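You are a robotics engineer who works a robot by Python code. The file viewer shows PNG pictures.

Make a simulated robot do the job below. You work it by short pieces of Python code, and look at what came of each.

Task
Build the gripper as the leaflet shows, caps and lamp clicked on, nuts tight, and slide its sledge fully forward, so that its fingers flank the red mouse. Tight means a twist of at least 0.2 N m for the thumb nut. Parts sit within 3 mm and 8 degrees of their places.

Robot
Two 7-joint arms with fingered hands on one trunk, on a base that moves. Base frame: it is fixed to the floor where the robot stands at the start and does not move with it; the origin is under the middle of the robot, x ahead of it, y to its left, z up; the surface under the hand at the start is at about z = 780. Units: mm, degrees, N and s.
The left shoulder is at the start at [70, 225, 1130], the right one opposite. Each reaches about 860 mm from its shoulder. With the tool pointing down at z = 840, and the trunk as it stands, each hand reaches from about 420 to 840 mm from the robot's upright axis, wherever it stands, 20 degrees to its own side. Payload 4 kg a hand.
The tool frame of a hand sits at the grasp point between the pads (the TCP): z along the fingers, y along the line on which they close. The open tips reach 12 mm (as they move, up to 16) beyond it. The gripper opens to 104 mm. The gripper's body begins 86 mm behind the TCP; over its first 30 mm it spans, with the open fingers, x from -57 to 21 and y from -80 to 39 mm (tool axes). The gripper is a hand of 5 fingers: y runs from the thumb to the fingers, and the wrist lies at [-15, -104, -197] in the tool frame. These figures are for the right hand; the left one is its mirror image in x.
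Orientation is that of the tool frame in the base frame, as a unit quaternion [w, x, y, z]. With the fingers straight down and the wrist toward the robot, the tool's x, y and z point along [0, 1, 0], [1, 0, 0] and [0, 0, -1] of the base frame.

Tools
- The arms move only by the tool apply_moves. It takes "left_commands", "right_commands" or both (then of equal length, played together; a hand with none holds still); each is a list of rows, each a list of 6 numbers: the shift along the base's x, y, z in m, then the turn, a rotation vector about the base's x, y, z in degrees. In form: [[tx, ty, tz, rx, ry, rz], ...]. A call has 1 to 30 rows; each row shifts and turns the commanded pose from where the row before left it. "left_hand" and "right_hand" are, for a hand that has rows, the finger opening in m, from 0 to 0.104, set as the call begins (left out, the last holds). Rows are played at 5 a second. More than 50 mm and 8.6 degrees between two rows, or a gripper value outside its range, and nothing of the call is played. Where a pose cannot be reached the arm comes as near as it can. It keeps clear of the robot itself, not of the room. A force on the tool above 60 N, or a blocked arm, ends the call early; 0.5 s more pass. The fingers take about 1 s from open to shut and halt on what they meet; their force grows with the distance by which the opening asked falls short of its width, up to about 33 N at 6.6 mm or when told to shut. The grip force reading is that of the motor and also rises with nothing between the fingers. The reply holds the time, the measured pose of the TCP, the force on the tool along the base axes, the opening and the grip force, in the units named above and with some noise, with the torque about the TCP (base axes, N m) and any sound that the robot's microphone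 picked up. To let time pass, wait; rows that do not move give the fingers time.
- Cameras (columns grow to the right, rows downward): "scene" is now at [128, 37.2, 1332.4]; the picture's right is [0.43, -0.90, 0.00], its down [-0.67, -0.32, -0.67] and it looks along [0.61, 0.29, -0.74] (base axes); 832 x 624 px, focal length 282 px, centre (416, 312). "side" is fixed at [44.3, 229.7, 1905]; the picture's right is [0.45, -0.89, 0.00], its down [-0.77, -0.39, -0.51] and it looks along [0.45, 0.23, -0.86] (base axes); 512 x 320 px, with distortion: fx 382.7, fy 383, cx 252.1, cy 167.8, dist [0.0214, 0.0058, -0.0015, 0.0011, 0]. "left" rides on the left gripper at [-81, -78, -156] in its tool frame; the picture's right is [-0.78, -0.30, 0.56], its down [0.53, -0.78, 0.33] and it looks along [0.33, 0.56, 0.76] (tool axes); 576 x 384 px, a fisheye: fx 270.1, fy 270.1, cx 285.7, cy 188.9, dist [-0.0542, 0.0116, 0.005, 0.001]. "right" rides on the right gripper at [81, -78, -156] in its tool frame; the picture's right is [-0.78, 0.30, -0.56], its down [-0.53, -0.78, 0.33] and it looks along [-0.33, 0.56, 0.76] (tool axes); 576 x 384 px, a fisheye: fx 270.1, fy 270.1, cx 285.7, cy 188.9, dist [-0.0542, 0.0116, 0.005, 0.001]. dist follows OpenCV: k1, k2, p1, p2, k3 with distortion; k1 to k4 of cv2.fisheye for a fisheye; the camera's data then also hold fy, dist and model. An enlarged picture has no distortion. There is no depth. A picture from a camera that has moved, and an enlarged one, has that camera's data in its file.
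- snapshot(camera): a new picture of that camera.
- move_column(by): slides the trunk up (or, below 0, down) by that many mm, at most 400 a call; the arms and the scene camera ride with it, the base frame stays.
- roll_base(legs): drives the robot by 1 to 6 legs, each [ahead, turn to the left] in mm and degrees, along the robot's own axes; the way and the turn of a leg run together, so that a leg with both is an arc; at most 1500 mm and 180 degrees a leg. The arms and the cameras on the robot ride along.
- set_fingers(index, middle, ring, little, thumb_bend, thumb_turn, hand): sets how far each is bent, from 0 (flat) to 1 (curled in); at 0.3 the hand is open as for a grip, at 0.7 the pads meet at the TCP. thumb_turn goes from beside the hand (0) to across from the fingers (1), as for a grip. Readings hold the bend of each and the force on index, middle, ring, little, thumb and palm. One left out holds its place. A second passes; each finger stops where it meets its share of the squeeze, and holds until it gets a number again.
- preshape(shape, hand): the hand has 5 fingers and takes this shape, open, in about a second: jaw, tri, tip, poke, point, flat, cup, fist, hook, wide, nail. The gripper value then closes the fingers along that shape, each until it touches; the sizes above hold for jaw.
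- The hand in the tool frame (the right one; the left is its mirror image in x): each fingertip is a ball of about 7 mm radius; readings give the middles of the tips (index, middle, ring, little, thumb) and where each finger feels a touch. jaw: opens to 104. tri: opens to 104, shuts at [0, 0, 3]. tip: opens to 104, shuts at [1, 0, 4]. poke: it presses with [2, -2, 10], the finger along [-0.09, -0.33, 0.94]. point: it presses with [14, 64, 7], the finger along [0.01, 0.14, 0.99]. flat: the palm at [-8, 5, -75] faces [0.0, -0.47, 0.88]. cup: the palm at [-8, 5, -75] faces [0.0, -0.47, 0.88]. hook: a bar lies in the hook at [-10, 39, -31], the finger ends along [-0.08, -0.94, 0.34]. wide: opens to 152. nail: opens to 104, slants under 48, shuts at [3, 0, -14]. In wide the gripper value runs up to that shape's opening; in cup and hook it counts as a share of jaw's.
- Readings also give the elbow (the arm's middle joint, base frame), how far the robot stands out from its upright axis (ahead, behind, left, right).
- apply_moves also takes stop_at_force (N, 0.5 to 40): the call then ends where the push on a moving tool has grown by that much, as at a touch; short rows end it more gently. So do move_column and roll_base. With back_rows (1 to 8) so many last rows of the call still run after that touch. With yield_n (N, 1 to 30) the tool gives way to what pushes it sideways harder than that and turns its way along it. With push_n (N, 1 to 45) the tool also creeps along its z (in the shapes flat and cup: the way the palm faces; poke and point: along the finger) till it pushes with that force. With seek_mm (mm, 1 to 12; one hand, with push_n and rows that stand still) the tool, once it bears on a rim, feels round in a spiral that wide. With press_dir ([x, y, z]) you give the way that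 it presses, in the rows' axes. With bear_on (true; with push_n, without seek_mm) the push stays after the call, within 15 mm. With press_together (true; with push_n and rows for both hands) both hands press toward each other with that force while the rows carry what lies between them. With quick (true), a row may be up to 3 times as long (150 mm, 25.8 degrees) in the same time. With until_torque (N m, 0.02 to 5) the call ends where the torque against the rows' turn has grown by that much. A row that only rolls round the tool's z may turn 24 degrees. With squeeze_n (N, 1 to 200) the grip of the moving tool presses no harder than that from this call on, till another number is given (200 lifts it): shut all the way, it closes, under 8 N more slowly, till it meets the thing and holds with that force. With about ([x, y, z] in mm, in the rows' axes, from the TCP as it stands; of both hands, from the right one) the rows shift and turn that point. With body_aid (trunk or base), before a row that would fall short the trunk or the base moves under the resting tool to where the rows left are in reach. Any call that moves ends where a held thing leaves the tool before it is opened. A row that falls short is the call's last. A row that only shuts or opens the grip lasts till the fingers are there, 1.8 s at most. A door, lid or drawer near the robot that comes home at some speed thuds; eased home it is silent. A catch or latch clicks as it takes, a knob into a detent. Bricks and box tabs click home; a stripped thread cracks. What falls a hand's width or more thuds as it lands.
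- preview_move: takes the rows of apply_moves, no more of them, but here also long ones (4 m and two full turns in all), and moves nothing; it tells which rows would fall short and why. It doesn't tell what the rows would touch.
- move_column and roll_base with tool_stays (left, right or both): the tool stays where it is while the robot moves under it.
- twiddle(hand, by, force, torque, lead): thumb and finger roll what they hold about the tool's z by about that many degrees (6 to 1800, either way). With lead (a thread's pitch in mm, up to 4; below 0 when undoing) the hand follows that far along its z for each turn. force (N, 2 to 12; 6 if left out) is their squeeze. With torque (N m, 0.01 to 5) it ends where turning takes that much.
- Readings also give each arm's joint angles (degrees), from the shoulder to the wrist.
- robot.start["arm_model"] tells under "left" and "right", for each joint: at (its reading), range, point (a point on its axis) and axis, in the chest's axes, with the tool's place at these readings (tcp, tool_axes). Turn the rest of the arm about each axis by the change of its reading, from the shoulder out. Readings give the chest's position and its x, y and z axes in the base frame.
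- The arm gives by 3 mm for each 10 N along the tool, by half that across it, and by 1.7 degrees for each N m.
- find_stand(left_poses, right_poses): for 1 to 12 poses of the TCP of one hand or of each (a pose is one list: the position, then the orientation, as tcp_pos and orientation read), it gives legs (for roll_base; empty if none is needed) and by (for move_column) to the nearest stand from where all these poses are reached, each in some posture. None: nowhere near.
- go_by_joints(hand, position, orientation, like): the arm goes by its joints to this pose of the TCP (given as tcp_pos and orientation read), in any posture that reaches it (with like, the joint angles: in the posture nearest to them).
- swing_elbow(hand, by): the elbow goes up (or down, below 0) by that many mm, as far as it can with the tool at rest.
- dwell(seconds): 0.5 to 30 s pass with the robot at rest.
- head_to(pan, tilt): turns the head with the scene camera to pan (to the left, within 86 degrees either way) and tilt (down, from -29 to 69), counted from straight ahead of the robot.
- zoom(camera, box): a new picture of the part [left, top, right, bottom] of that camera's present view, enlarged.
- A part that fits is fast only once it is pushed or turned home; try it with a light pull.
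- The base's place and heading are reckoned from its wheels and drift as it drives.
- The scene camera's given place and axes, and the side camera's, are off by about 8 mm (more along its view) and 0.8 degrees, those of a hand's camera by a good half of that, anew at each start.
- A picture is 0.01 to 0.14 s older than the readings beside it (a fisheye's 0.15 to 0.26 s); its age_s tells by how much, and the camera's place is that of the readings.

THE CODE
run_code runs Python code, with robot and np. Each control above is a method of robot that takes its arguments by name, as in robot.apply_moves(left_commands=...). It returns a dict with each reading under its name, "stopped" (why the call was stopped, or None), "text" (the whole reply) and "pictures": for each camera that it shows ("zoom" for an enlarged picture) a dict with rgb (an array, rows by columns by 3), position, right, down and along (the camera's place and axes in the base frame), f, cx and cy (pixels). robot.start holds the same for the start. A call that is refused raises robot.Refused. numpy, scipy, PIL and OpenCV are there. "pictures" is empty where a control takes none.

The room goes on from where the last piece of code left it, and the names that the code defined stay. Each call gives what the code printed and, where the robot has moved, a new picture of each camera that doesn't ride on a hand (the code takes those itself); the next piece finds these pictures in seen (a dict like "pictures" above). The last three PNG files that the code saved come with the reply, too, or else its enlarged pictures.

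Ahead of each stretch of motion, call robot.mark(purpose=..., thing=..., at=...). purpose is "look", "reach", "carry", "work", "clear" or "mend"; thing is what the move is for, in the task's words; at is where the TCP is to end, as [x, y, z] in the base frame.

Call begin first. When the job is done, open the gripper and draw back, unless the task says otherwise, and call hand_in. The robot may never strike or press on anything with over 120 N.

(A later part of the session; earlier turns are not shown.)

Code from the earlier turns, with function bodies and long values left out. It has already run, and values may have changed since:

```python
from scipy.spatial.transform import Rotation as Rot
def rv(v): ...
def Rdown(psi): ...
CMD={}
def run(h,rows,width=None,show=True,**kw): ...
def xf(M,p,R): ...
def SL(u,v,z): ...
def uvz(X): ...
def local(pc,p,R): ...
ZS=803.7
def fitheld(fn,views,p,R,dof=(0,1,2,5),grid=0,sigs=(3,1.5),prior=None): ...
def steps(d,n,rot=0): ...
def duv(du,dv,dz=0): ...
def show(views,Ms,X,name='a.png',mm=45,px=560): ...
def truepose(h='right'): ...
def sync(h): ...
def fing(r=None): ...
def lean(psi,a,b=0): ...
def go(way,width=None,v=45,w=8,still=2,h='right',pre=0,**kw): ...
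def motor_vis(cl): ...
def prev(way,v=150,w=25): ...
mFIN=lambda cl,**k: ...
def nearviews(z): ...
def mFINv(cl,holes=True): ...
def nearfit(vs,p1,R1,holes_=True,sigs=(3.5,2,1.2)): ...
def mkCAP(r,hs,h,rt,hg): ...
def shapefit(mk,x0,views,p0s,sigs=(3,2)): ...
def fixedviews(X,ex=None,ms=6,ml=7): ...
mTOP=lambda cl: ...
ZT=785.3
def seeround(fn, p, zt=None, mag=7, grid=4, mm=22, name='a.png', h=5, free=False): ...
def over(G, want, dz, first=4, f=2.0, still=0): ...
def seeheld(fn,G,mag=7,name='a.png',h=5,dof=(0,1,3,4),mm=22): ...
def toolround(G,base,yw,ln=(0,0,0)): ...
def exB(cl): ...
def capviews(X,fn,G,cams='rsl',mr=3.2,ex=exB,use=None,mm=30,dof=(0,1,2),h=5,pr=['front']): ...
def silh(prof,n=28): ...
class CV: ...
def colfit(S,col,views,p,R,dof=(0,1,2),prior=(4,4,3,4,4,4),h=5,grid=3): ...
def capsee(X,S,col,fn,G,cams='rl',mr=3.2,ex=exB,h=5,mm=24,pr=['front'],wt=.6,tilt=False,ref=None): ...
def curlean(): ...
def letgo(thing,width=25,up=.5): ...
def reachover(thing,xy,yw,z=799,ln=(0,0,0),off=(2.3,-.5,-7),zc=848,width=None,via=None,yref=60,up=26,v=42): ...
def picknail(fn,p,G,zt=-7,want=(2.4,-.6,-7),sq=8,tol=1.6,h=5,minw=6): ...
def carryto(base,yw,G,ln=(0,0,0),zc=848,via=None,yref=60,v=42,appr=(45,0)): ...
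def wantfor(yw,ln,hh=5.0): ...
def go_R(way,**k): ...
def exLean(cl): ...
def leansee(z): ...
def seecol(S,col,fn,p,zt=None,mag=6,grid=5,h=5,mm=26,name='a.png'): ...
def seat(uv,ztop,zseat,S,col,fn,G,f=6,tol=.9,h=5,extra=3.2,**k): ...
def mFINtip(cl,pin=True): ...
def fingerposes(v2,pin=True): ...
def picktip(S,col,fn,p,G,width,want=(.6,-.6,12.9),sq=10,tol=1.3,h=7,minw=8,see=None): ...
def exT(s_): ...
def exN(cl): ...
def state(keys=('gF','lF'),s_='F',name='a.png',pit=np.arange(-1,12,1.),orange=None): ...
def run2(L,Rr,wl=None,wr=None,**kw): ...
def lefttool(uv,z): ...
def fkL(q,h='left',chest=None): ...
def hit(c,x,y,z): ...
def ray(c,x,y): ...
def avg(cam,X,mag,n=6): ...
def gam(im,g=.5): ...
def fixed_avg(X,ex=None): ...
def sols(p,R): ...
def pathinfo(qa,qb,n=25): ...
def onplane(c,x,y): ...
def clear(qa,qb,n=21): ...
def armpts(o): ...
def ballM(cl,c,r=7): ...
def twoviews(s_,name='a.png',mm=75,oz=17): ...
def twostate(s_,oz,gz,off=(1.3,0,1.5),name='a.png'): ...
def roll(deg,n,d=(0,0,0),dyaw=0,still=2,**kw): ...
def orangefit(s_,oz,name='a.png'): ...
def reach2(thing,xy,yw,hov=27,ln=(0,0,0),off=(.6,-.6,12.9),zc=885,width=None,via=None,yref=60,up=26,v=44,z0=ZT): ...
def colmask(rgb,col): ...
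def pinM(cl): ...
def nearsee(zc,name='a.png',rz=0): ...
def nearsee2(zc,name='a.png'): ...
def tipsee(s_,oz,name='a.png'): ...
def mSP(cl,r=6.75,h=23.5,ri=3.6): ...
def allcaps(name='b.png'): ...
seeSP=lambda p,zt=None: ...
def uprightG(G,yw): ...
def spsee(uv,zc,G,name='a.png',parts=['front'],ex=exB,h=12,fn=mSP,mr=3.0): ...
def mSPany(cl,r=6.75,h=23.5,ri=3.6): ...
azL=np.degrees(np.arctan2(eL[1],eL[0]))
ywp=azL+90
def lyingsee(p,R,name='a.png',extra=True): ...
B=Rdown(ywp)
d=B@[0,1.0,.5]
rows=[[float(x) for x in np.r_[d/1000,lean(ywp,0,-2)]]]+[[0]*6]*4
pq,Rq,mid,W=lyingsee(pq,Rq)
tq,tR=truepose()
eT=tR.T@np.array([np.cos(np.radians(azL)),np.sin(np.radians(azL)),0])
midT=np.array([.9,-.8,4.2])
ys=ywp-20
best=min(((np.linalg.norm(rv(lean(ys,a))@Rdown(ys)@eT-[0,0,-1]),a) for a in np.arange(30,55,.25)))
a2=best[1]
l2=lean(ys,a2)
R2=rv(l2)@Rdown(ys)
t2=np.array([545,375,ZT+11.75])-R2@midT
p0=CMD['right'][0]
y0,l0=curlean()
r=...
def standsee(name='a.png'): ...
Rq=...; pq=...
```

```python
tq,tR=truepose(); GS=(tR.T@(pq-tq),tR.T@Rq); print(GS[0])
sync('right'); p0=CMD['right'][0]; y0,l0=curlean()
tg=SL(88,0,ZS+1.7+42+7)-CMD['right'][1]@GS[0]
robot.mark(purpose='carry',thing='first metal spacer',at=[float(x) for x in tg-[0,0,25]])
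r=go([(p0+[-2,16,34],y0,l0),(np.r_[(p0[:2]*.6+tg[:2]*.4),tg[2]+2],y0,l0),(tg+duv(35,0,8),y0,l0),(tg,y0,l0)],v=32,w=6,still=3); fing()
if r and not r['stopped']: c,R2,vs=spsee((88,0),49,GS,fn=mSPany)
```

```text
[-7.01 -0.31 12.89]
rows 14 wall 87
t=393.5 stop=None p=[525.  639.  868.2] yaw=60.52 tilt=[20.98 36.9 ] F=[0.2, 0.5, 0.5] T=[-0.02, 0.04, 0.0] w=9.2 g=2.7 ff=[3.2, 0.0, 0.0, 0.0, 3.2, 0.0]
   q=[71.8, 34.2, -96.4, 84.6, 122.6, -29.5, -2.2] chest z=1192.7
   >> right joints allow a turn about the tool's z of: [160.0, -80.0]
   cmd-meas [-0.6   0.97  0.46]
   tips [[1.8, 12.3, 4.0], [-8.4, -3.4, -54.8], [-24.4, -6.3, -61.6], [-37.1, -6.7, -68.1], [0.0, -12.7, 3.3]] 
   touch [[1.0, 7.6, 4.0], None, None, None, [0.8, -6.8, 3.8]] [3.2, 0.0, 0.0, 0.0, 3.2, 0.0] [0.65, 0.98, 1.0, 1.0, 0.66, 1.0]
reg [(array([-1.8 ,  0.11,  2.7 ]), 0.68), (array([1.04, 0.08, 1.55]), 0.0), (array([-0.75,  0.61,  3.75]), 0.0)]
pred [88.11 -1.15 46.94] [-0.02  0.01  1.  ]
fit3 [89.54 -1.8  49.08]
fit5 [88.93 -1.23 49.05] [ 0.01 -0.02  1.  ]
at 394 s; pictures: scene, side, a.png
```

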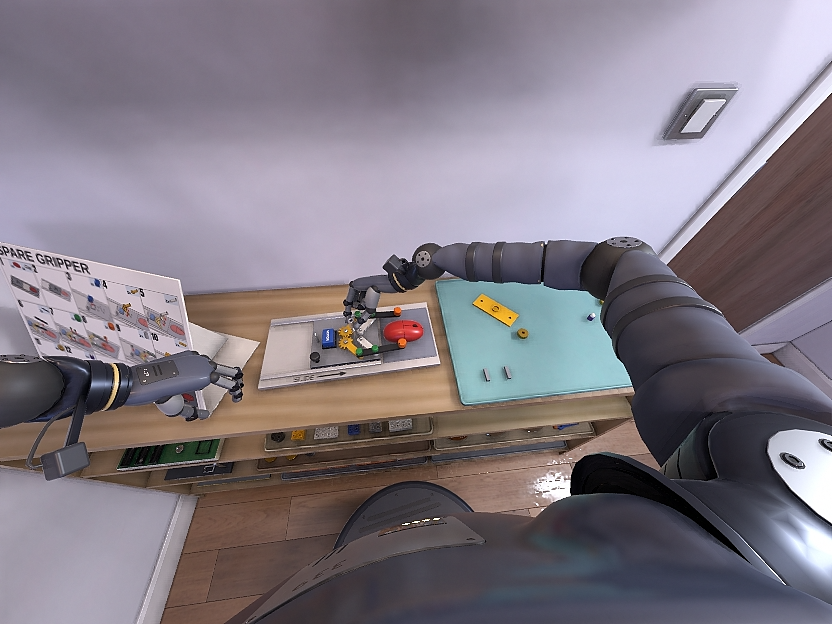

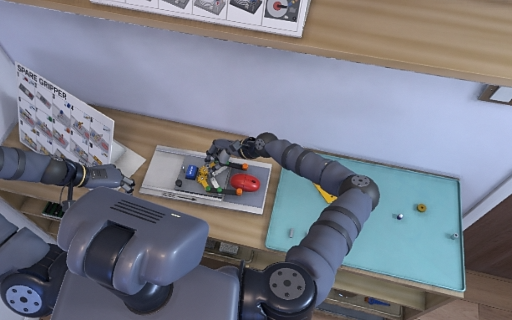

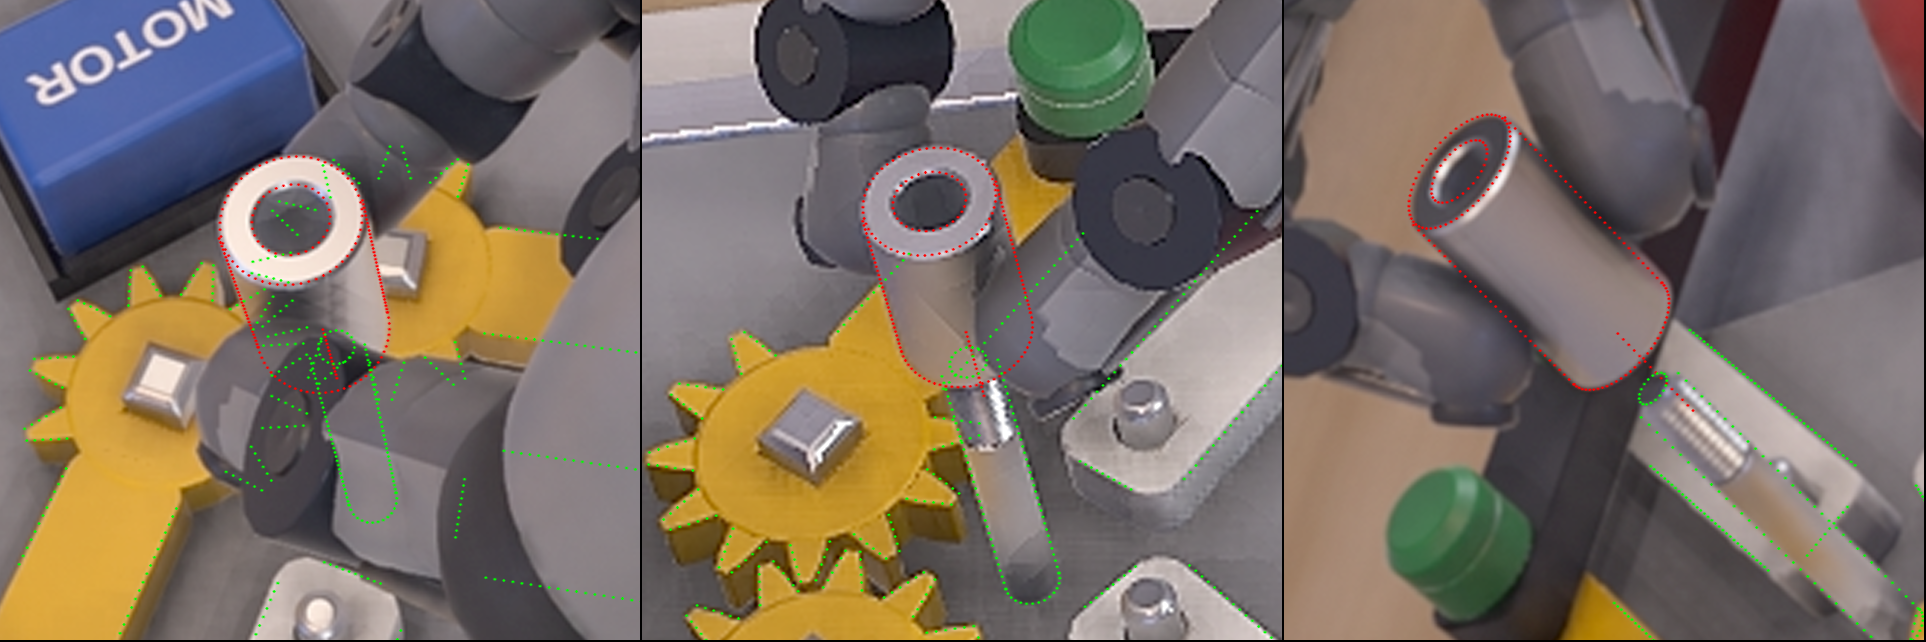

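```python
r=run('right',steps(duv(-.8,1.1,-4.6),2)+[[0]*6]*2); c,R2,vs=spsee((88,0),45,GS,fn=mSPany)
```

```text
t=394.4 stop=None p=[526.5 639.9 862.8] yaw=60.34 tilt=[21.16 36.86] F=[-0.3, -0.1, 0.9] T=[0.01, 0.0, 0.0] w=9.2 g=3.4 ff=[3.2, 0.0, 0.0, 0.1, 3.2, 0.0]
   q=[71.0, 33.8, -95.9, 83.6, 122.8, -29.7, -3.1] chest z=1192.7
   >> right joints allow a turn about the tool's z of: [150.0, -80.0]
   cmd-meas [-1.26  1.14  1.26]
reg [(array([-2.08, -0.38,  3.2 ]), 0.65), (array([ 1.02, -0.06,  1.55]), 0.0), (array([-0.27, -0.01,  3.75]), 0.0)]
pred [86.73  0.09 42.3 ] [-0.02  0.01  1.  ]
fit3 [88.46 -0.54 44.73]
fit5 [88.   -0.07 44.72] [ 0.01 -0.02  1.  ]
at 394 s; pictures: scene, side, a.png
```

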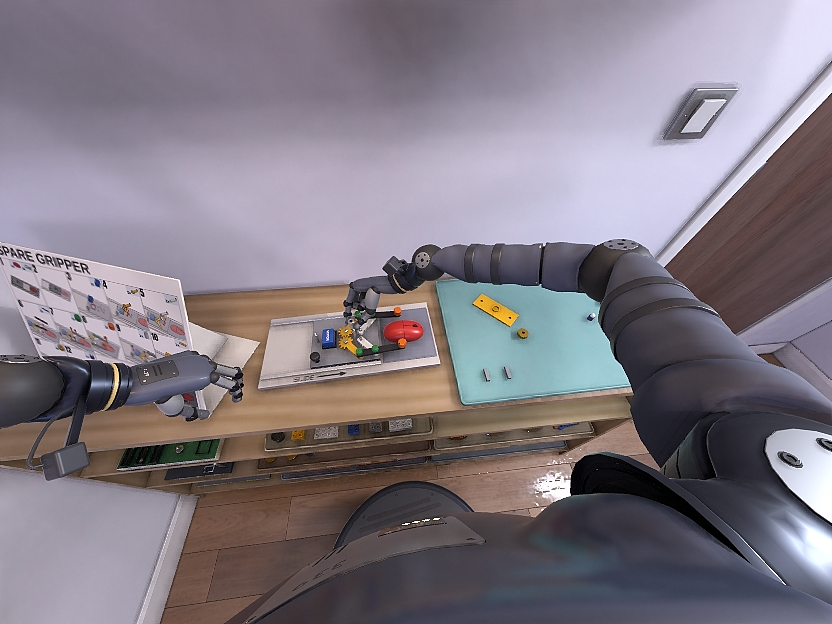

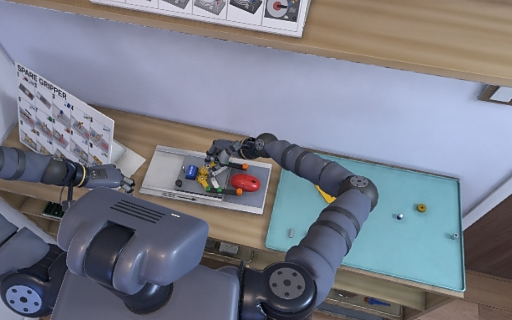

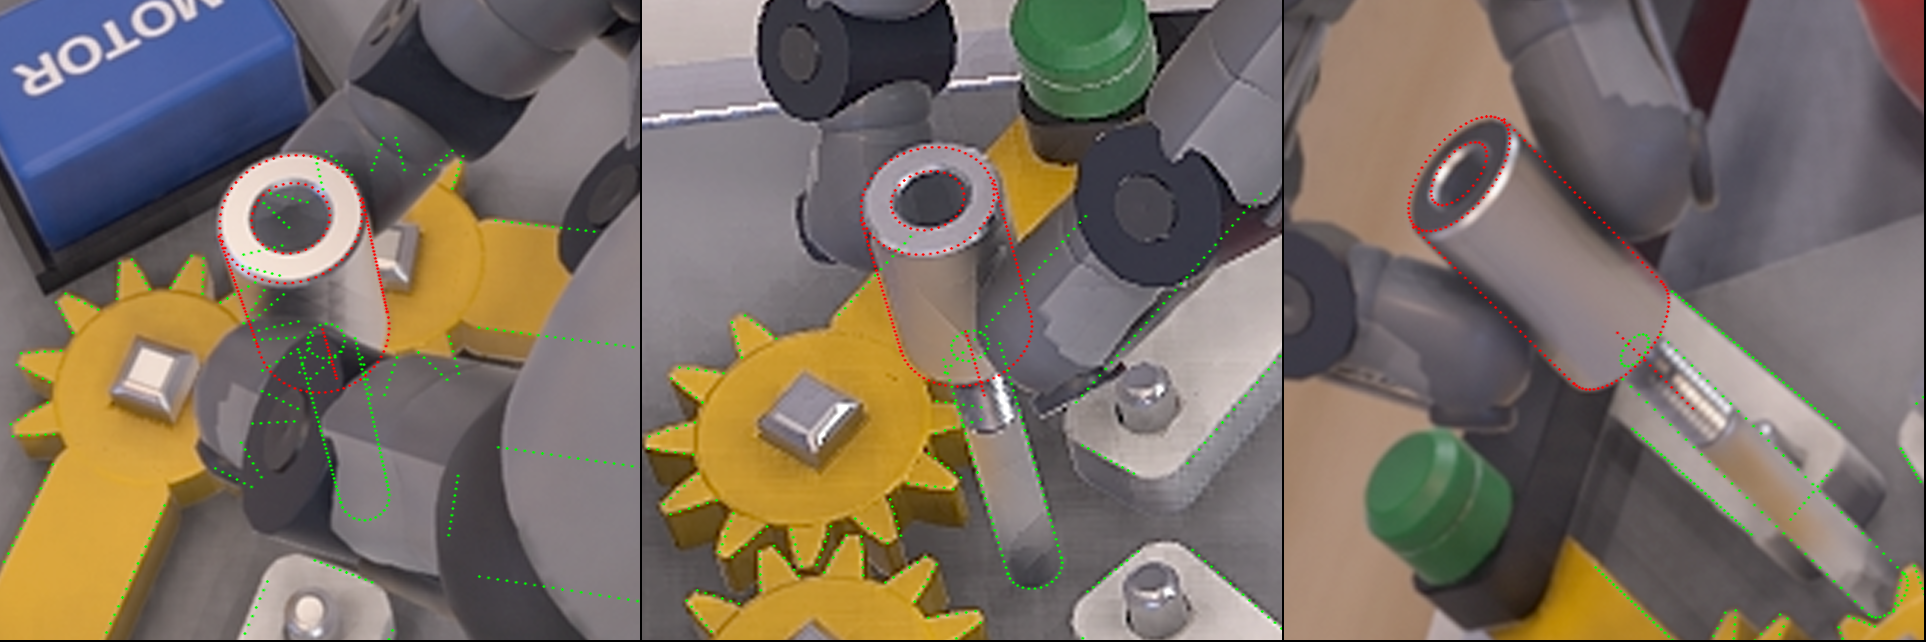

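```python
r=run('right',steps([0,0,-6],3)+steps([0,0,-18],4),stop_at_force=2); fing(); c,R2,vs=spsee((88,0),21,GS,fn=mSPany)
```

```text
t=396.4 stop=stopped in row 7 (right hand): the force on the tool changed by as much as was asked; the commanded pose now lies on the row's line, as far along as the tool got p=[525.3 640.9 848.3] yaw=60.50 tilt=[20.96 36.79] F=[-0.2, 0.1, 0.3] T=[-0.01, 0.01, -0.02] w=10.0 g=3.3 ff=[3.1, 0.0, 0.0, 0.0, 3.7, 0.0]
   q=[68.7, 32.9, -94.9, 81.8, 122.5, -29.8, -4.9] chest z=1192.7
   >> right joints allow a turn about the tool's z of: [150.0, -70.0]
   >> stopped in row 7 (right hand): the force on the tool changed by as much as was asked; the commanded pose now lies on the row's line, as far along as the tool got
   cmd-meas [-1.81  1.9  -1.12]
   tips [[1.8, 12.3, 4.0], [-8.4, -3.4, -54.8], [-24.4, -6.3, -61.6], [-37.1, -6.7, -68.1], [0.0, -12.7, 3.3]] 
   touch [[1.2, 7.0, 4.2], None, None, None, [0.1, -6.7, 3.8]] [3.1, 0.0, 0.0, 0.0, 3.7, 0.0] [0.65, 0.98, 1.0, 1.0, 0.66, 1.0]
reg [(array([-1.59,  0.55,  3.2 ]), 0.49), (array([ 1.09, -0.17,  1.55]), 0.0), (array([-0.22, -0.02,  3.75]), 0.0)]
pred [85.88  0.56 26.04] [-0.02  0.01  1.  ]
fit3 [87.27  0.04 29.07]
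fit5 [87.06  0.88 29.13] [-0.01 -0.04  1.  ]
at 396 s; pictures: scene, side, a.png
```

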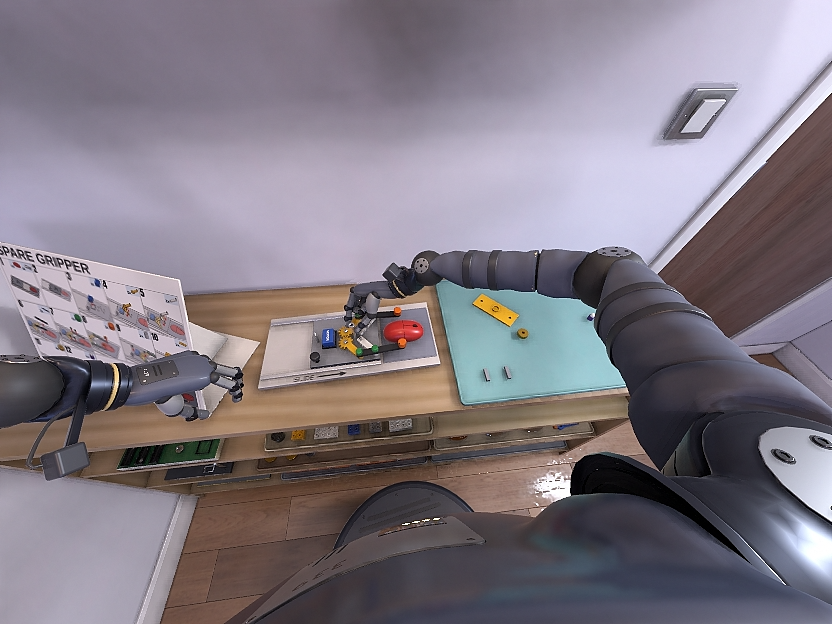

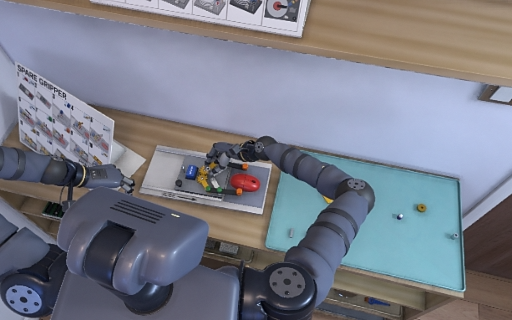

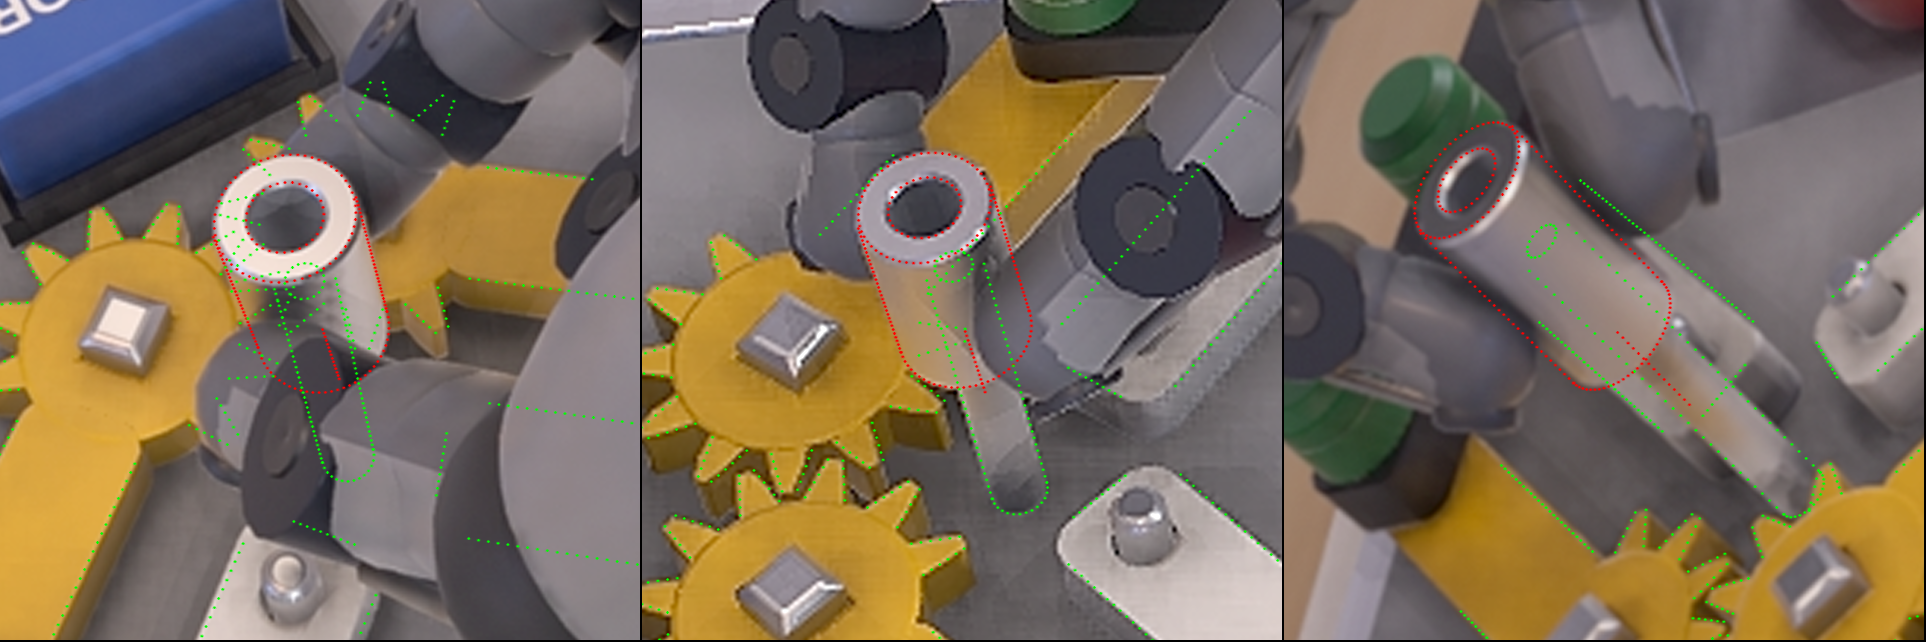

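```python
robot.mark(purpose='clear',thing='first metal spacer',at=[float(x) for x in CMD['right'][0]+[0,0,25]])
r=run('right',[[0]*6]*3,width=25); 
X=SL(88,0,ZS+12); v2=fixedviews(X,ex=exB); p,R,Ms=fitheld(mSPany,v2,SL(88,0,ZS),np.eye(3),dof=(0,1,2),sigs=(2,1.2)); print(uvz(p)-[0,0,ZS]); show(v2,Ms,X,mm=35,px=600)
```

```text
t=398.3 stop=None p=[525.5 641.1 848.3] yaw=60.45 tilt=[21.13 36.89] F=[0.2, 0.8, 1.2] T=[0.01, 0.02, 0.02] w=23.2 g=0.0 ff=[0.0, 0.0, 0.1, 0.0, 0.0, 0.0]
   q=[68.7, 32.9, -94.9, 81.8, 122.5, -29.8, -4.9] chest z=1192.7
   >> right joints allow a turn about the tool's z of: [150.0, -70.0]
   cmd-meas [-2.01  1.7  -1.12]
[array([ 1.05, -0.1 ,  1.55]), array([-0.6 ,  0.28,  3.75])]
[88.23 -0.08  0.2 ]
at 398 s; pictures: scene, side, a.png
```

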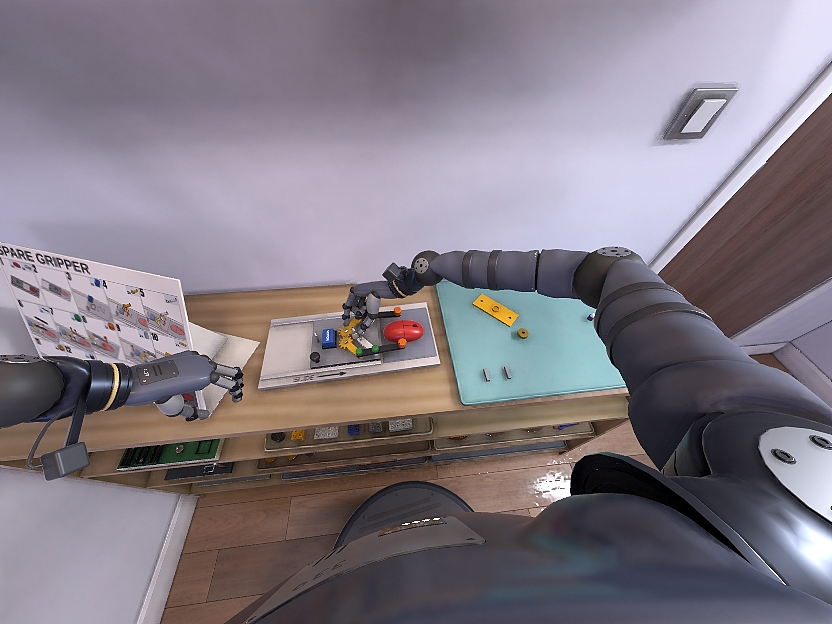

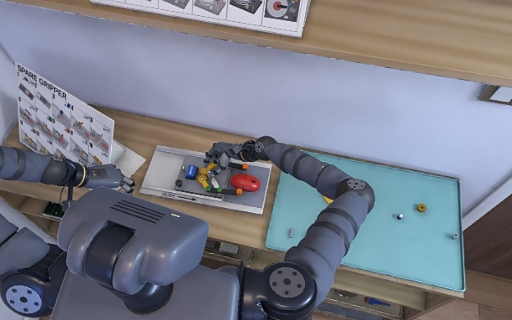

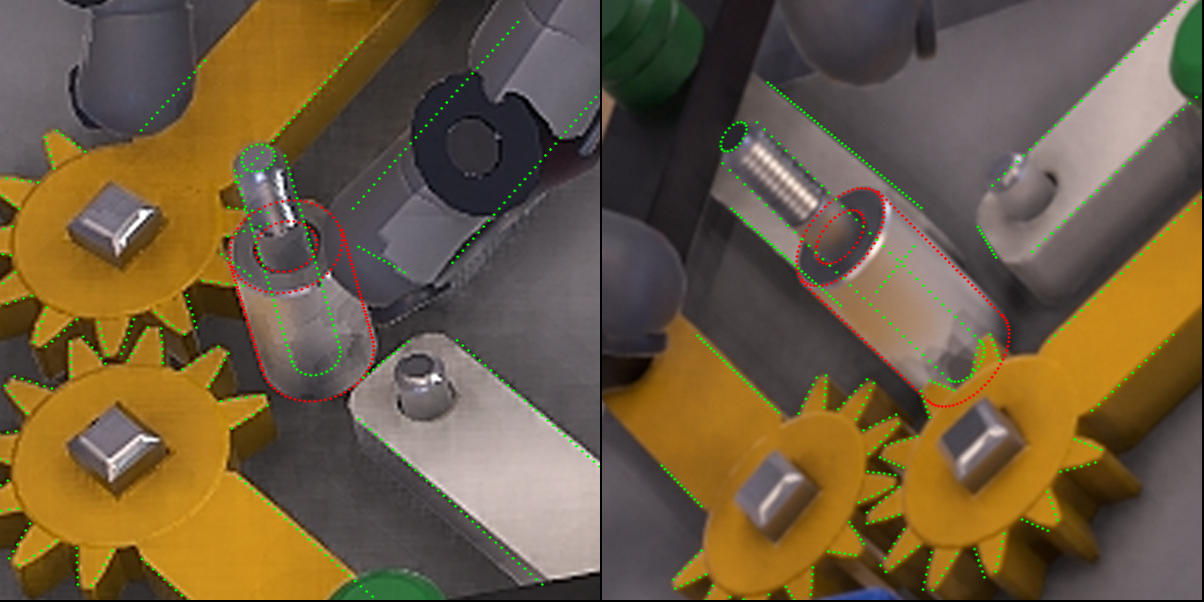

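```python
sync('right')
r=reach2('second metal spacer',(683,-120),16,hov=23,off=(.6,-.3,21),width=30,up=26,via=[(np.array([610,250,885.]),34,np.zeros(3))])
if r: fing(); pS,G=seeround(mSP,np.array([683,-120,ZT]),h=12,mm=30)
```

```text
rows 23 wall 88
t=403.2 stop=None p=[ 685.4 -123.7  828.1] yaw=16.01 tilt=[-0.21  0.3 ] F=[-1.1, 0.4, -0.3] T=[-0.02, 0.0, 0.02] w=27.7 g=0.1 ff=[0.1, 0.0, 0.1, 0.1, 0.0, 0.0]
   q=[98.3, 86.9, -142.3, 50.0, 163.3, -35.7, -69.3] chest z=1192.5
   >> right joints allow a turn about the tool's z of: [10.0, 0.0]
   cmd-meas [-1.95  3.21  1.2 ]
   tips [[-0.2, 20.8, 3.7], [-8.9, -4.4, -46.6], [-25.2, -6.9, -56.2], [-37.0, -8.0, -62.2], [-0.1, -23.1, 2.7]] 
   touch None [0.1, 0.0, 0.1, 0.1, 0.0, 0.0] [0.58, 0.93, 0.95, 0.96, 0.59, 1.0]
base in tool [ 4.4  -0.44 43.56] world [ 682.53 -120.27  785.3 ] score 1.14
at 403 s; pictures: scene, side, a.png
```

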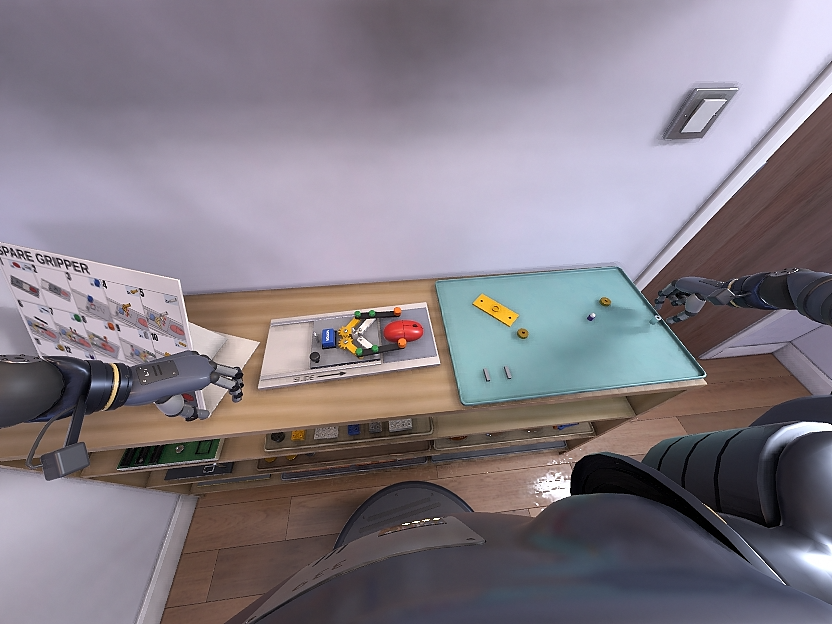

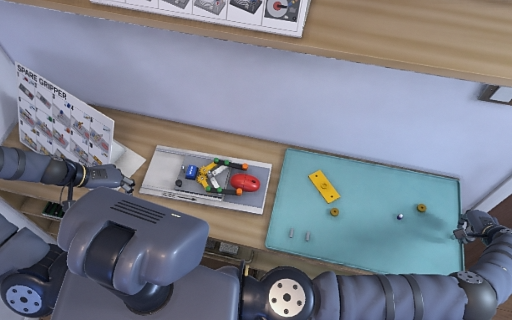

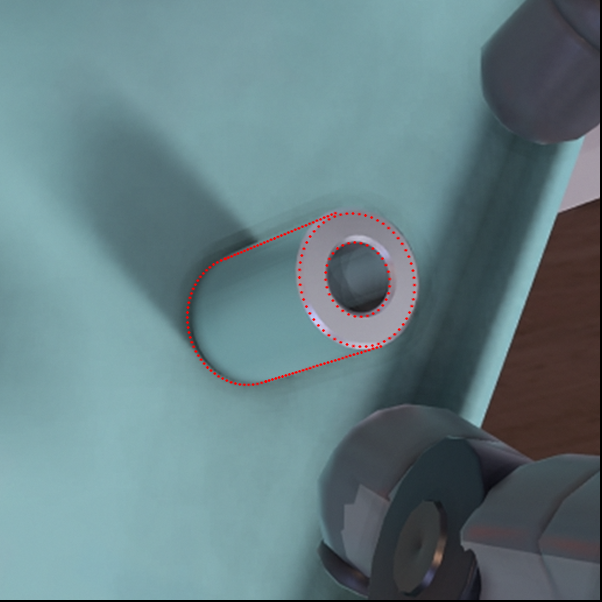

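```python
sync('right'); R=CMD['right'][1]; d=R@(G[0]-np.array([.6,-.6,20.5]))
rows=steps([d[0]*.8,d[1]*.8,-8],2)+steps([0,0,d[2]+8],3)+[[0]*6]*2
t=robot.preview_move(right_commands=rows)['text']; print(t.split('\n')[0])
if 'fall short' not in t:
    r=run('right',rows,stop_at_force=2); fing(); pS,G=seeround(mSP,pS,grid=3,h=12,mm=28)
```

```text
every row is in reach
t=404.9 stop=None p=[ 684.1 -120.8  807.3] yaw=16.01 tilt=[-0.21  0.3 ] F=[0.2, 1.0, 0.2] T=[0.01, 0.0, 0.0] w=27.7 g=0.0 ff=[0.0, 0.1, 0.0, 0.0, 0.1, 0.0]
   q=[63.2, 85.6, -108.3, 48.3, 165.0, -34.7, -71.5] chest z=1192.5
   >> right joints allow a turn about the tool's z of: [10.0, 0.0]
   cmd-meas [-0.52 -0.55 -1.51]
   tips [[-0.2, 20.8, 3.7], [-8.9, -4.4, -46.6], [-25.2, -6.9, -56.2], [-37.0, -8.0, -62.2], [-0.1, -23.1, 2.7]] 
   touch None [0.0, 0.1, 0.0, 0.0, 0.1, 0.0] [0.58, 0.93, 0.95, 0.96, 0.59, 1.0]
base in tool [ 1.18 -1.76 20.88] world [ 681.67 -118.84  785.3 ] score 1.15
at 405 s; pictures: scene, side, a.png
```

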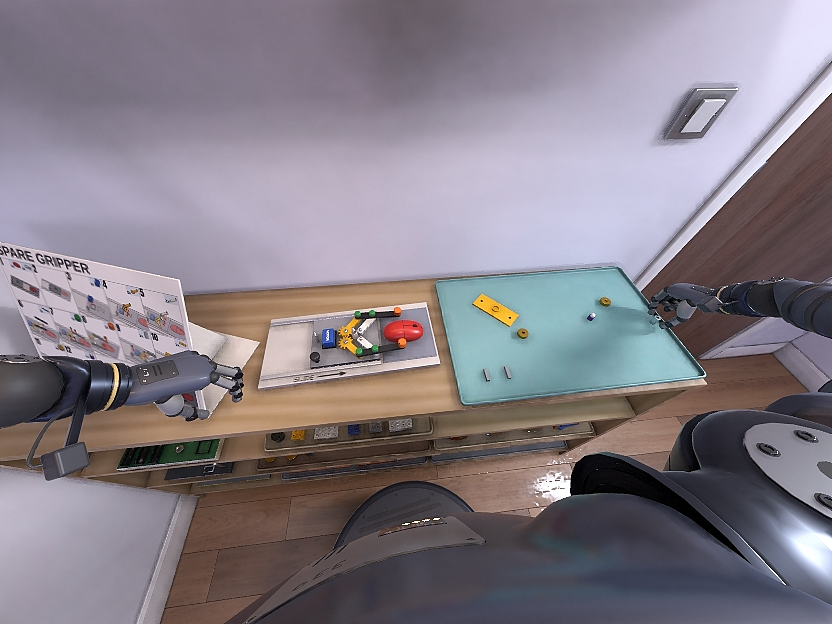

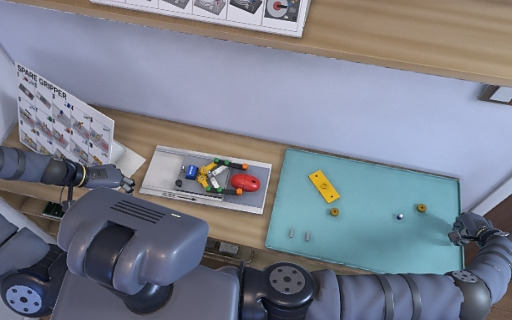

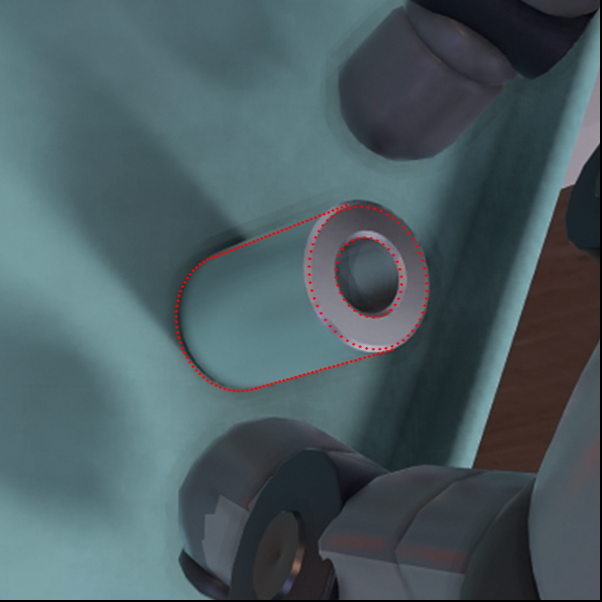

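```python
r=run('right',[[0]*6]*4,width=0,squeeze_n=6); fing()
G=seeheld(mSP,(np.array([.8,-1,21.]),G[1]),h=12,mm=24)
```

```text
t=406.8 stop=None p=[ 684.  -120.9  807.3] yaw=16.01 tilt=[-0.21  0.3 ] F=[-0.1, -0.7, -0.1] T=[-0.02, -0.05, 0.01] w=6.2 g=6.3 ff=[6.4, 0.0, 0.1, 0.0, 6.4, 0.1]
   q=[63.3, 85.6, -108.4, 48.3, 165.0, -34.7, -71.5] chest z=1192.5
   >> right joints allow a turn about the tool's z of: [10.0, 0.0]
   cmd-meas [-0.42 -0.45 -1.51]
   tips [[1.4, 8.6, 4.6], [-9.3, -2.4, -55.4], [-24.7, -5.7, -64.2], [-36.2, -6.1, -69.6], [0.1, -14.8, 3.2]] 
   touch [[0.7, 5.5, 4.8], None, None, None, [1.2, -8.9, 2.8]] [6.4, 0.0, 0.1, 0.0, 6.4, 0.1] [0.66, 0.99, 1.0, 1.0, 0.65, 1.0]
base in tool [ 1.05 -2.75 21.01] axis [0.01 0.01 1.  ] score 1.17
at 407 s; pictures: scene, side, a.png
```

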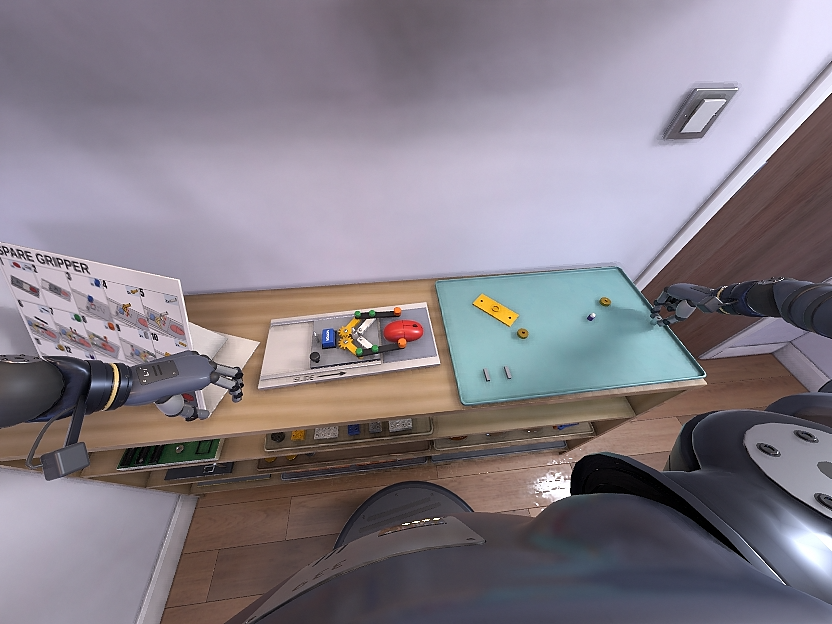

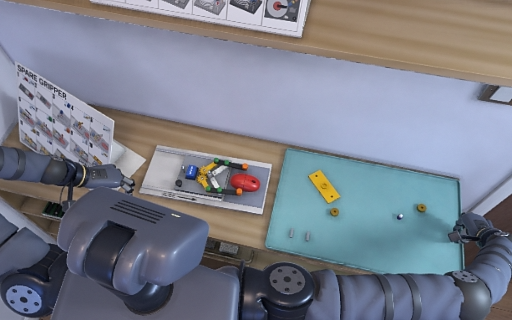

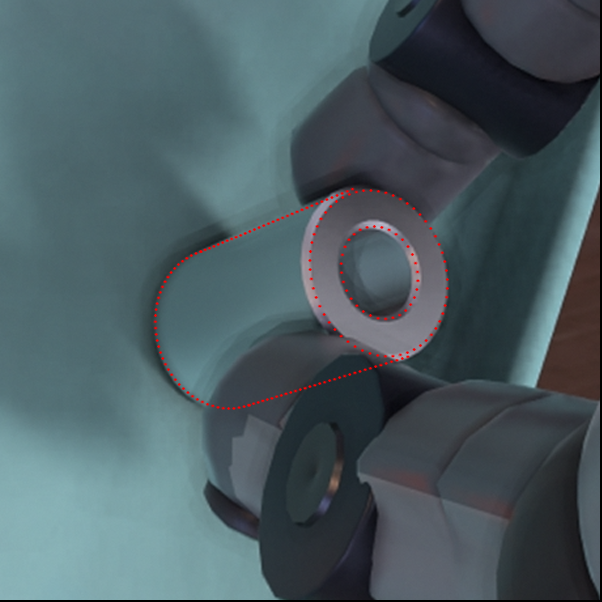

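```python
sync('right'); G1=G; Gu=uprightG(G,65); base=SL(0,0,ZS+1.7+42+7)
robot.mark(purpose='carry',thing='second metal spacer',at=[float(x) for x in toolround(Gu,SL(0,0,ZS+18),65)])
r=carryto(base,65,Gu,zc=888,via=[(np.array([625,100,868.]),20,np.zeros(3)),(np.array([565,400,890.]),44,np.zeros(3))],yref=30,v=40)
exR=lambda cl: np.vstack([motor_vis(cl),(lambda M:M[M[:,0]<80])(exB(cl))])
if r and not r['stopped']: c,R2,vs=spsee((0,0),49,G1,fn=mSPany,parts=['rear'],ex=exR)
```

```text
rows 27 wall 134
t=412.3 stop=None p=[500.6 728.3 875.7] yaw=65.29 tilt=[ 0.04 -0.36] F=[0.1, -0.6, -0.6] T=[0.02, 0.02, -0.01] w=4.7 g=5.9 ff=[6.5, 0.0, 0.1, 0.0, 6.4, 0.1]
   q=[68.5, 12.6, -83.7, 89.5, 46.7, -60.6, 38.5] chest z=1191.3
   >> right joints allow a turn about the tool's z of: [100.0, -100.0]
   cmd-meas [-1.47 -0.29 -0.29]
   tips [[1.4, 8.6, 4.6], [-9.1, -2.3, -58.2], [-25.3, -5.3, -66.4], [-36.9, -5.5, -70.8], [1.0, -15.3, 4.1]] 
   touch [[1.0, 4.9, 5.4], None, None, None, [1.2, -9.3, 3.7]] [6.5, 0.0, 0.1, 0.0, 6.4, 0.1] [0.66, 1.0, 1.0, 1.0, 0.67, 1.0]
reg [(array([-1.47,  2.25,  1.2 ]), 0.51), (array([0.76, 0.08, 1.55]), 0.0), (array([-0.88,  0.43,  3.75]), 0.0)]
pred [ 0.8   2.4  49.45] [-0.01 -0.    1.  ]
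fit3 [ 0.45  2.52 47.25]
fit5 [ 0.64  2.79 47.27] [-0.02 -0.02  1.  ]
at 412 s; pictures: scene, side, a.png
```

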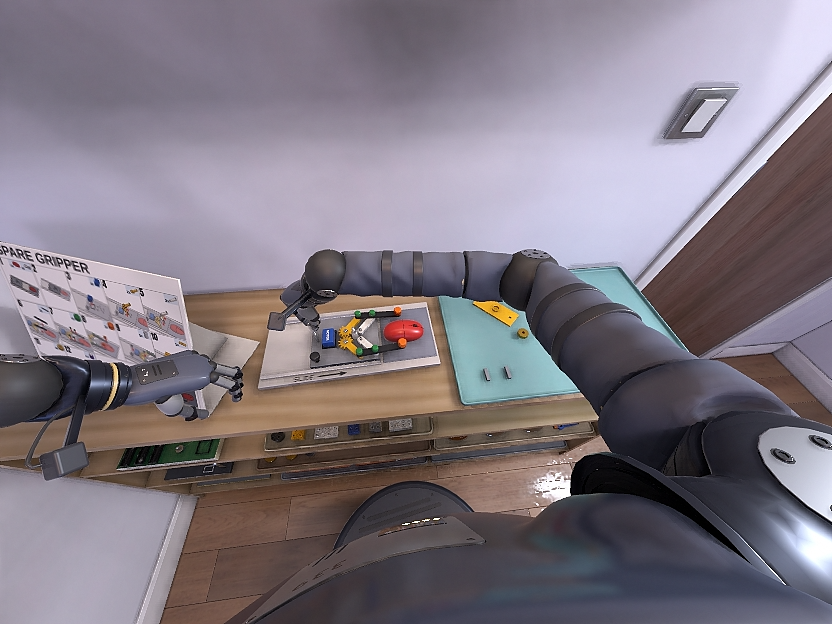

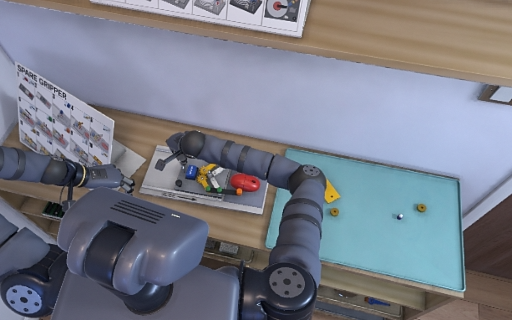

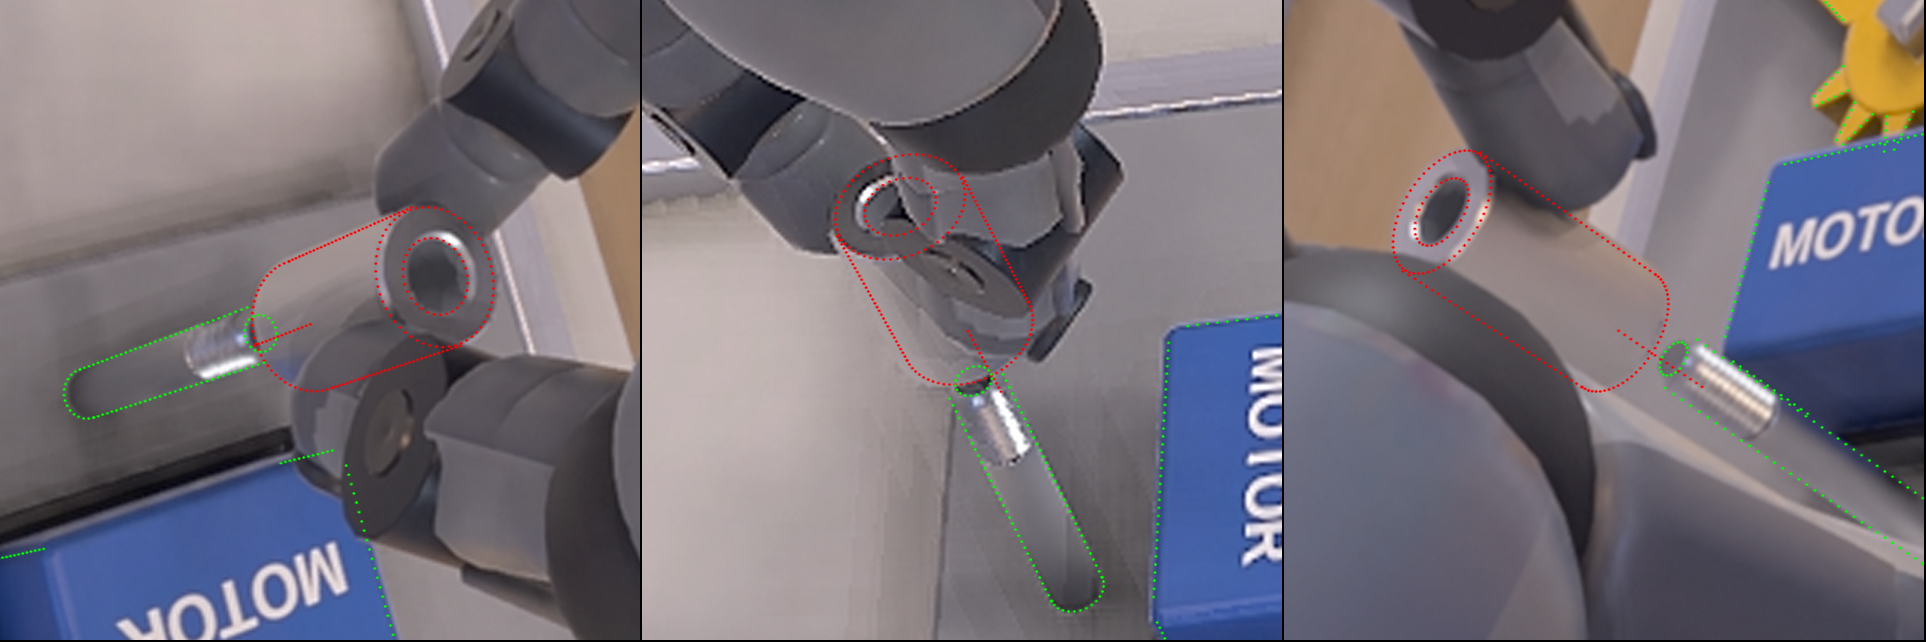

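```python
r=run('right',steps(duv(-.5,-1.7,-2.5),2)+[[0]*6]*2); c,R2,vs=spsee((0,0),45,G1,fn=mSPany,parts=['rear'],ex=exR)
```

```text
t=413.2 stop=None p=[499.5 727.9 872.5] yaw=65.29 tilt=[ 0.06 -0.25] F=[-0.3, -0.2, -0.8] T=[0.0, -0.03, -0.04] w=4.7 g=6.2 ff=[6.5, 0.0, 0.0, 0.0, 6.4, 0.0]
   q=[68.2, 12.7, -83.9, 89.8, 46.3, -60.6, 38.8] chest z=1191.3
   >> right joints allow a turn about the tool's z of: [100.0, -100.0]
   cmd-meas [-2.14  0.13  0.41]
reg [(array([-1.95,  1.77,  2.7 ]), 0.63), (array([0.84, 0.11, 1.55]), 0.0), (array([-0.66, -0.01,  3.75]), 0.0)]
pred [ 0.97  0.79 45.74] [-0.01 -0.    1.  ]
fit3 [ 0.49 -0.22 45.21]
fit5 [ 0.67 -0.08 45.27] [-0.03  0.01  1.  ]
at 413 s; pictures: scene, side, a.png
```

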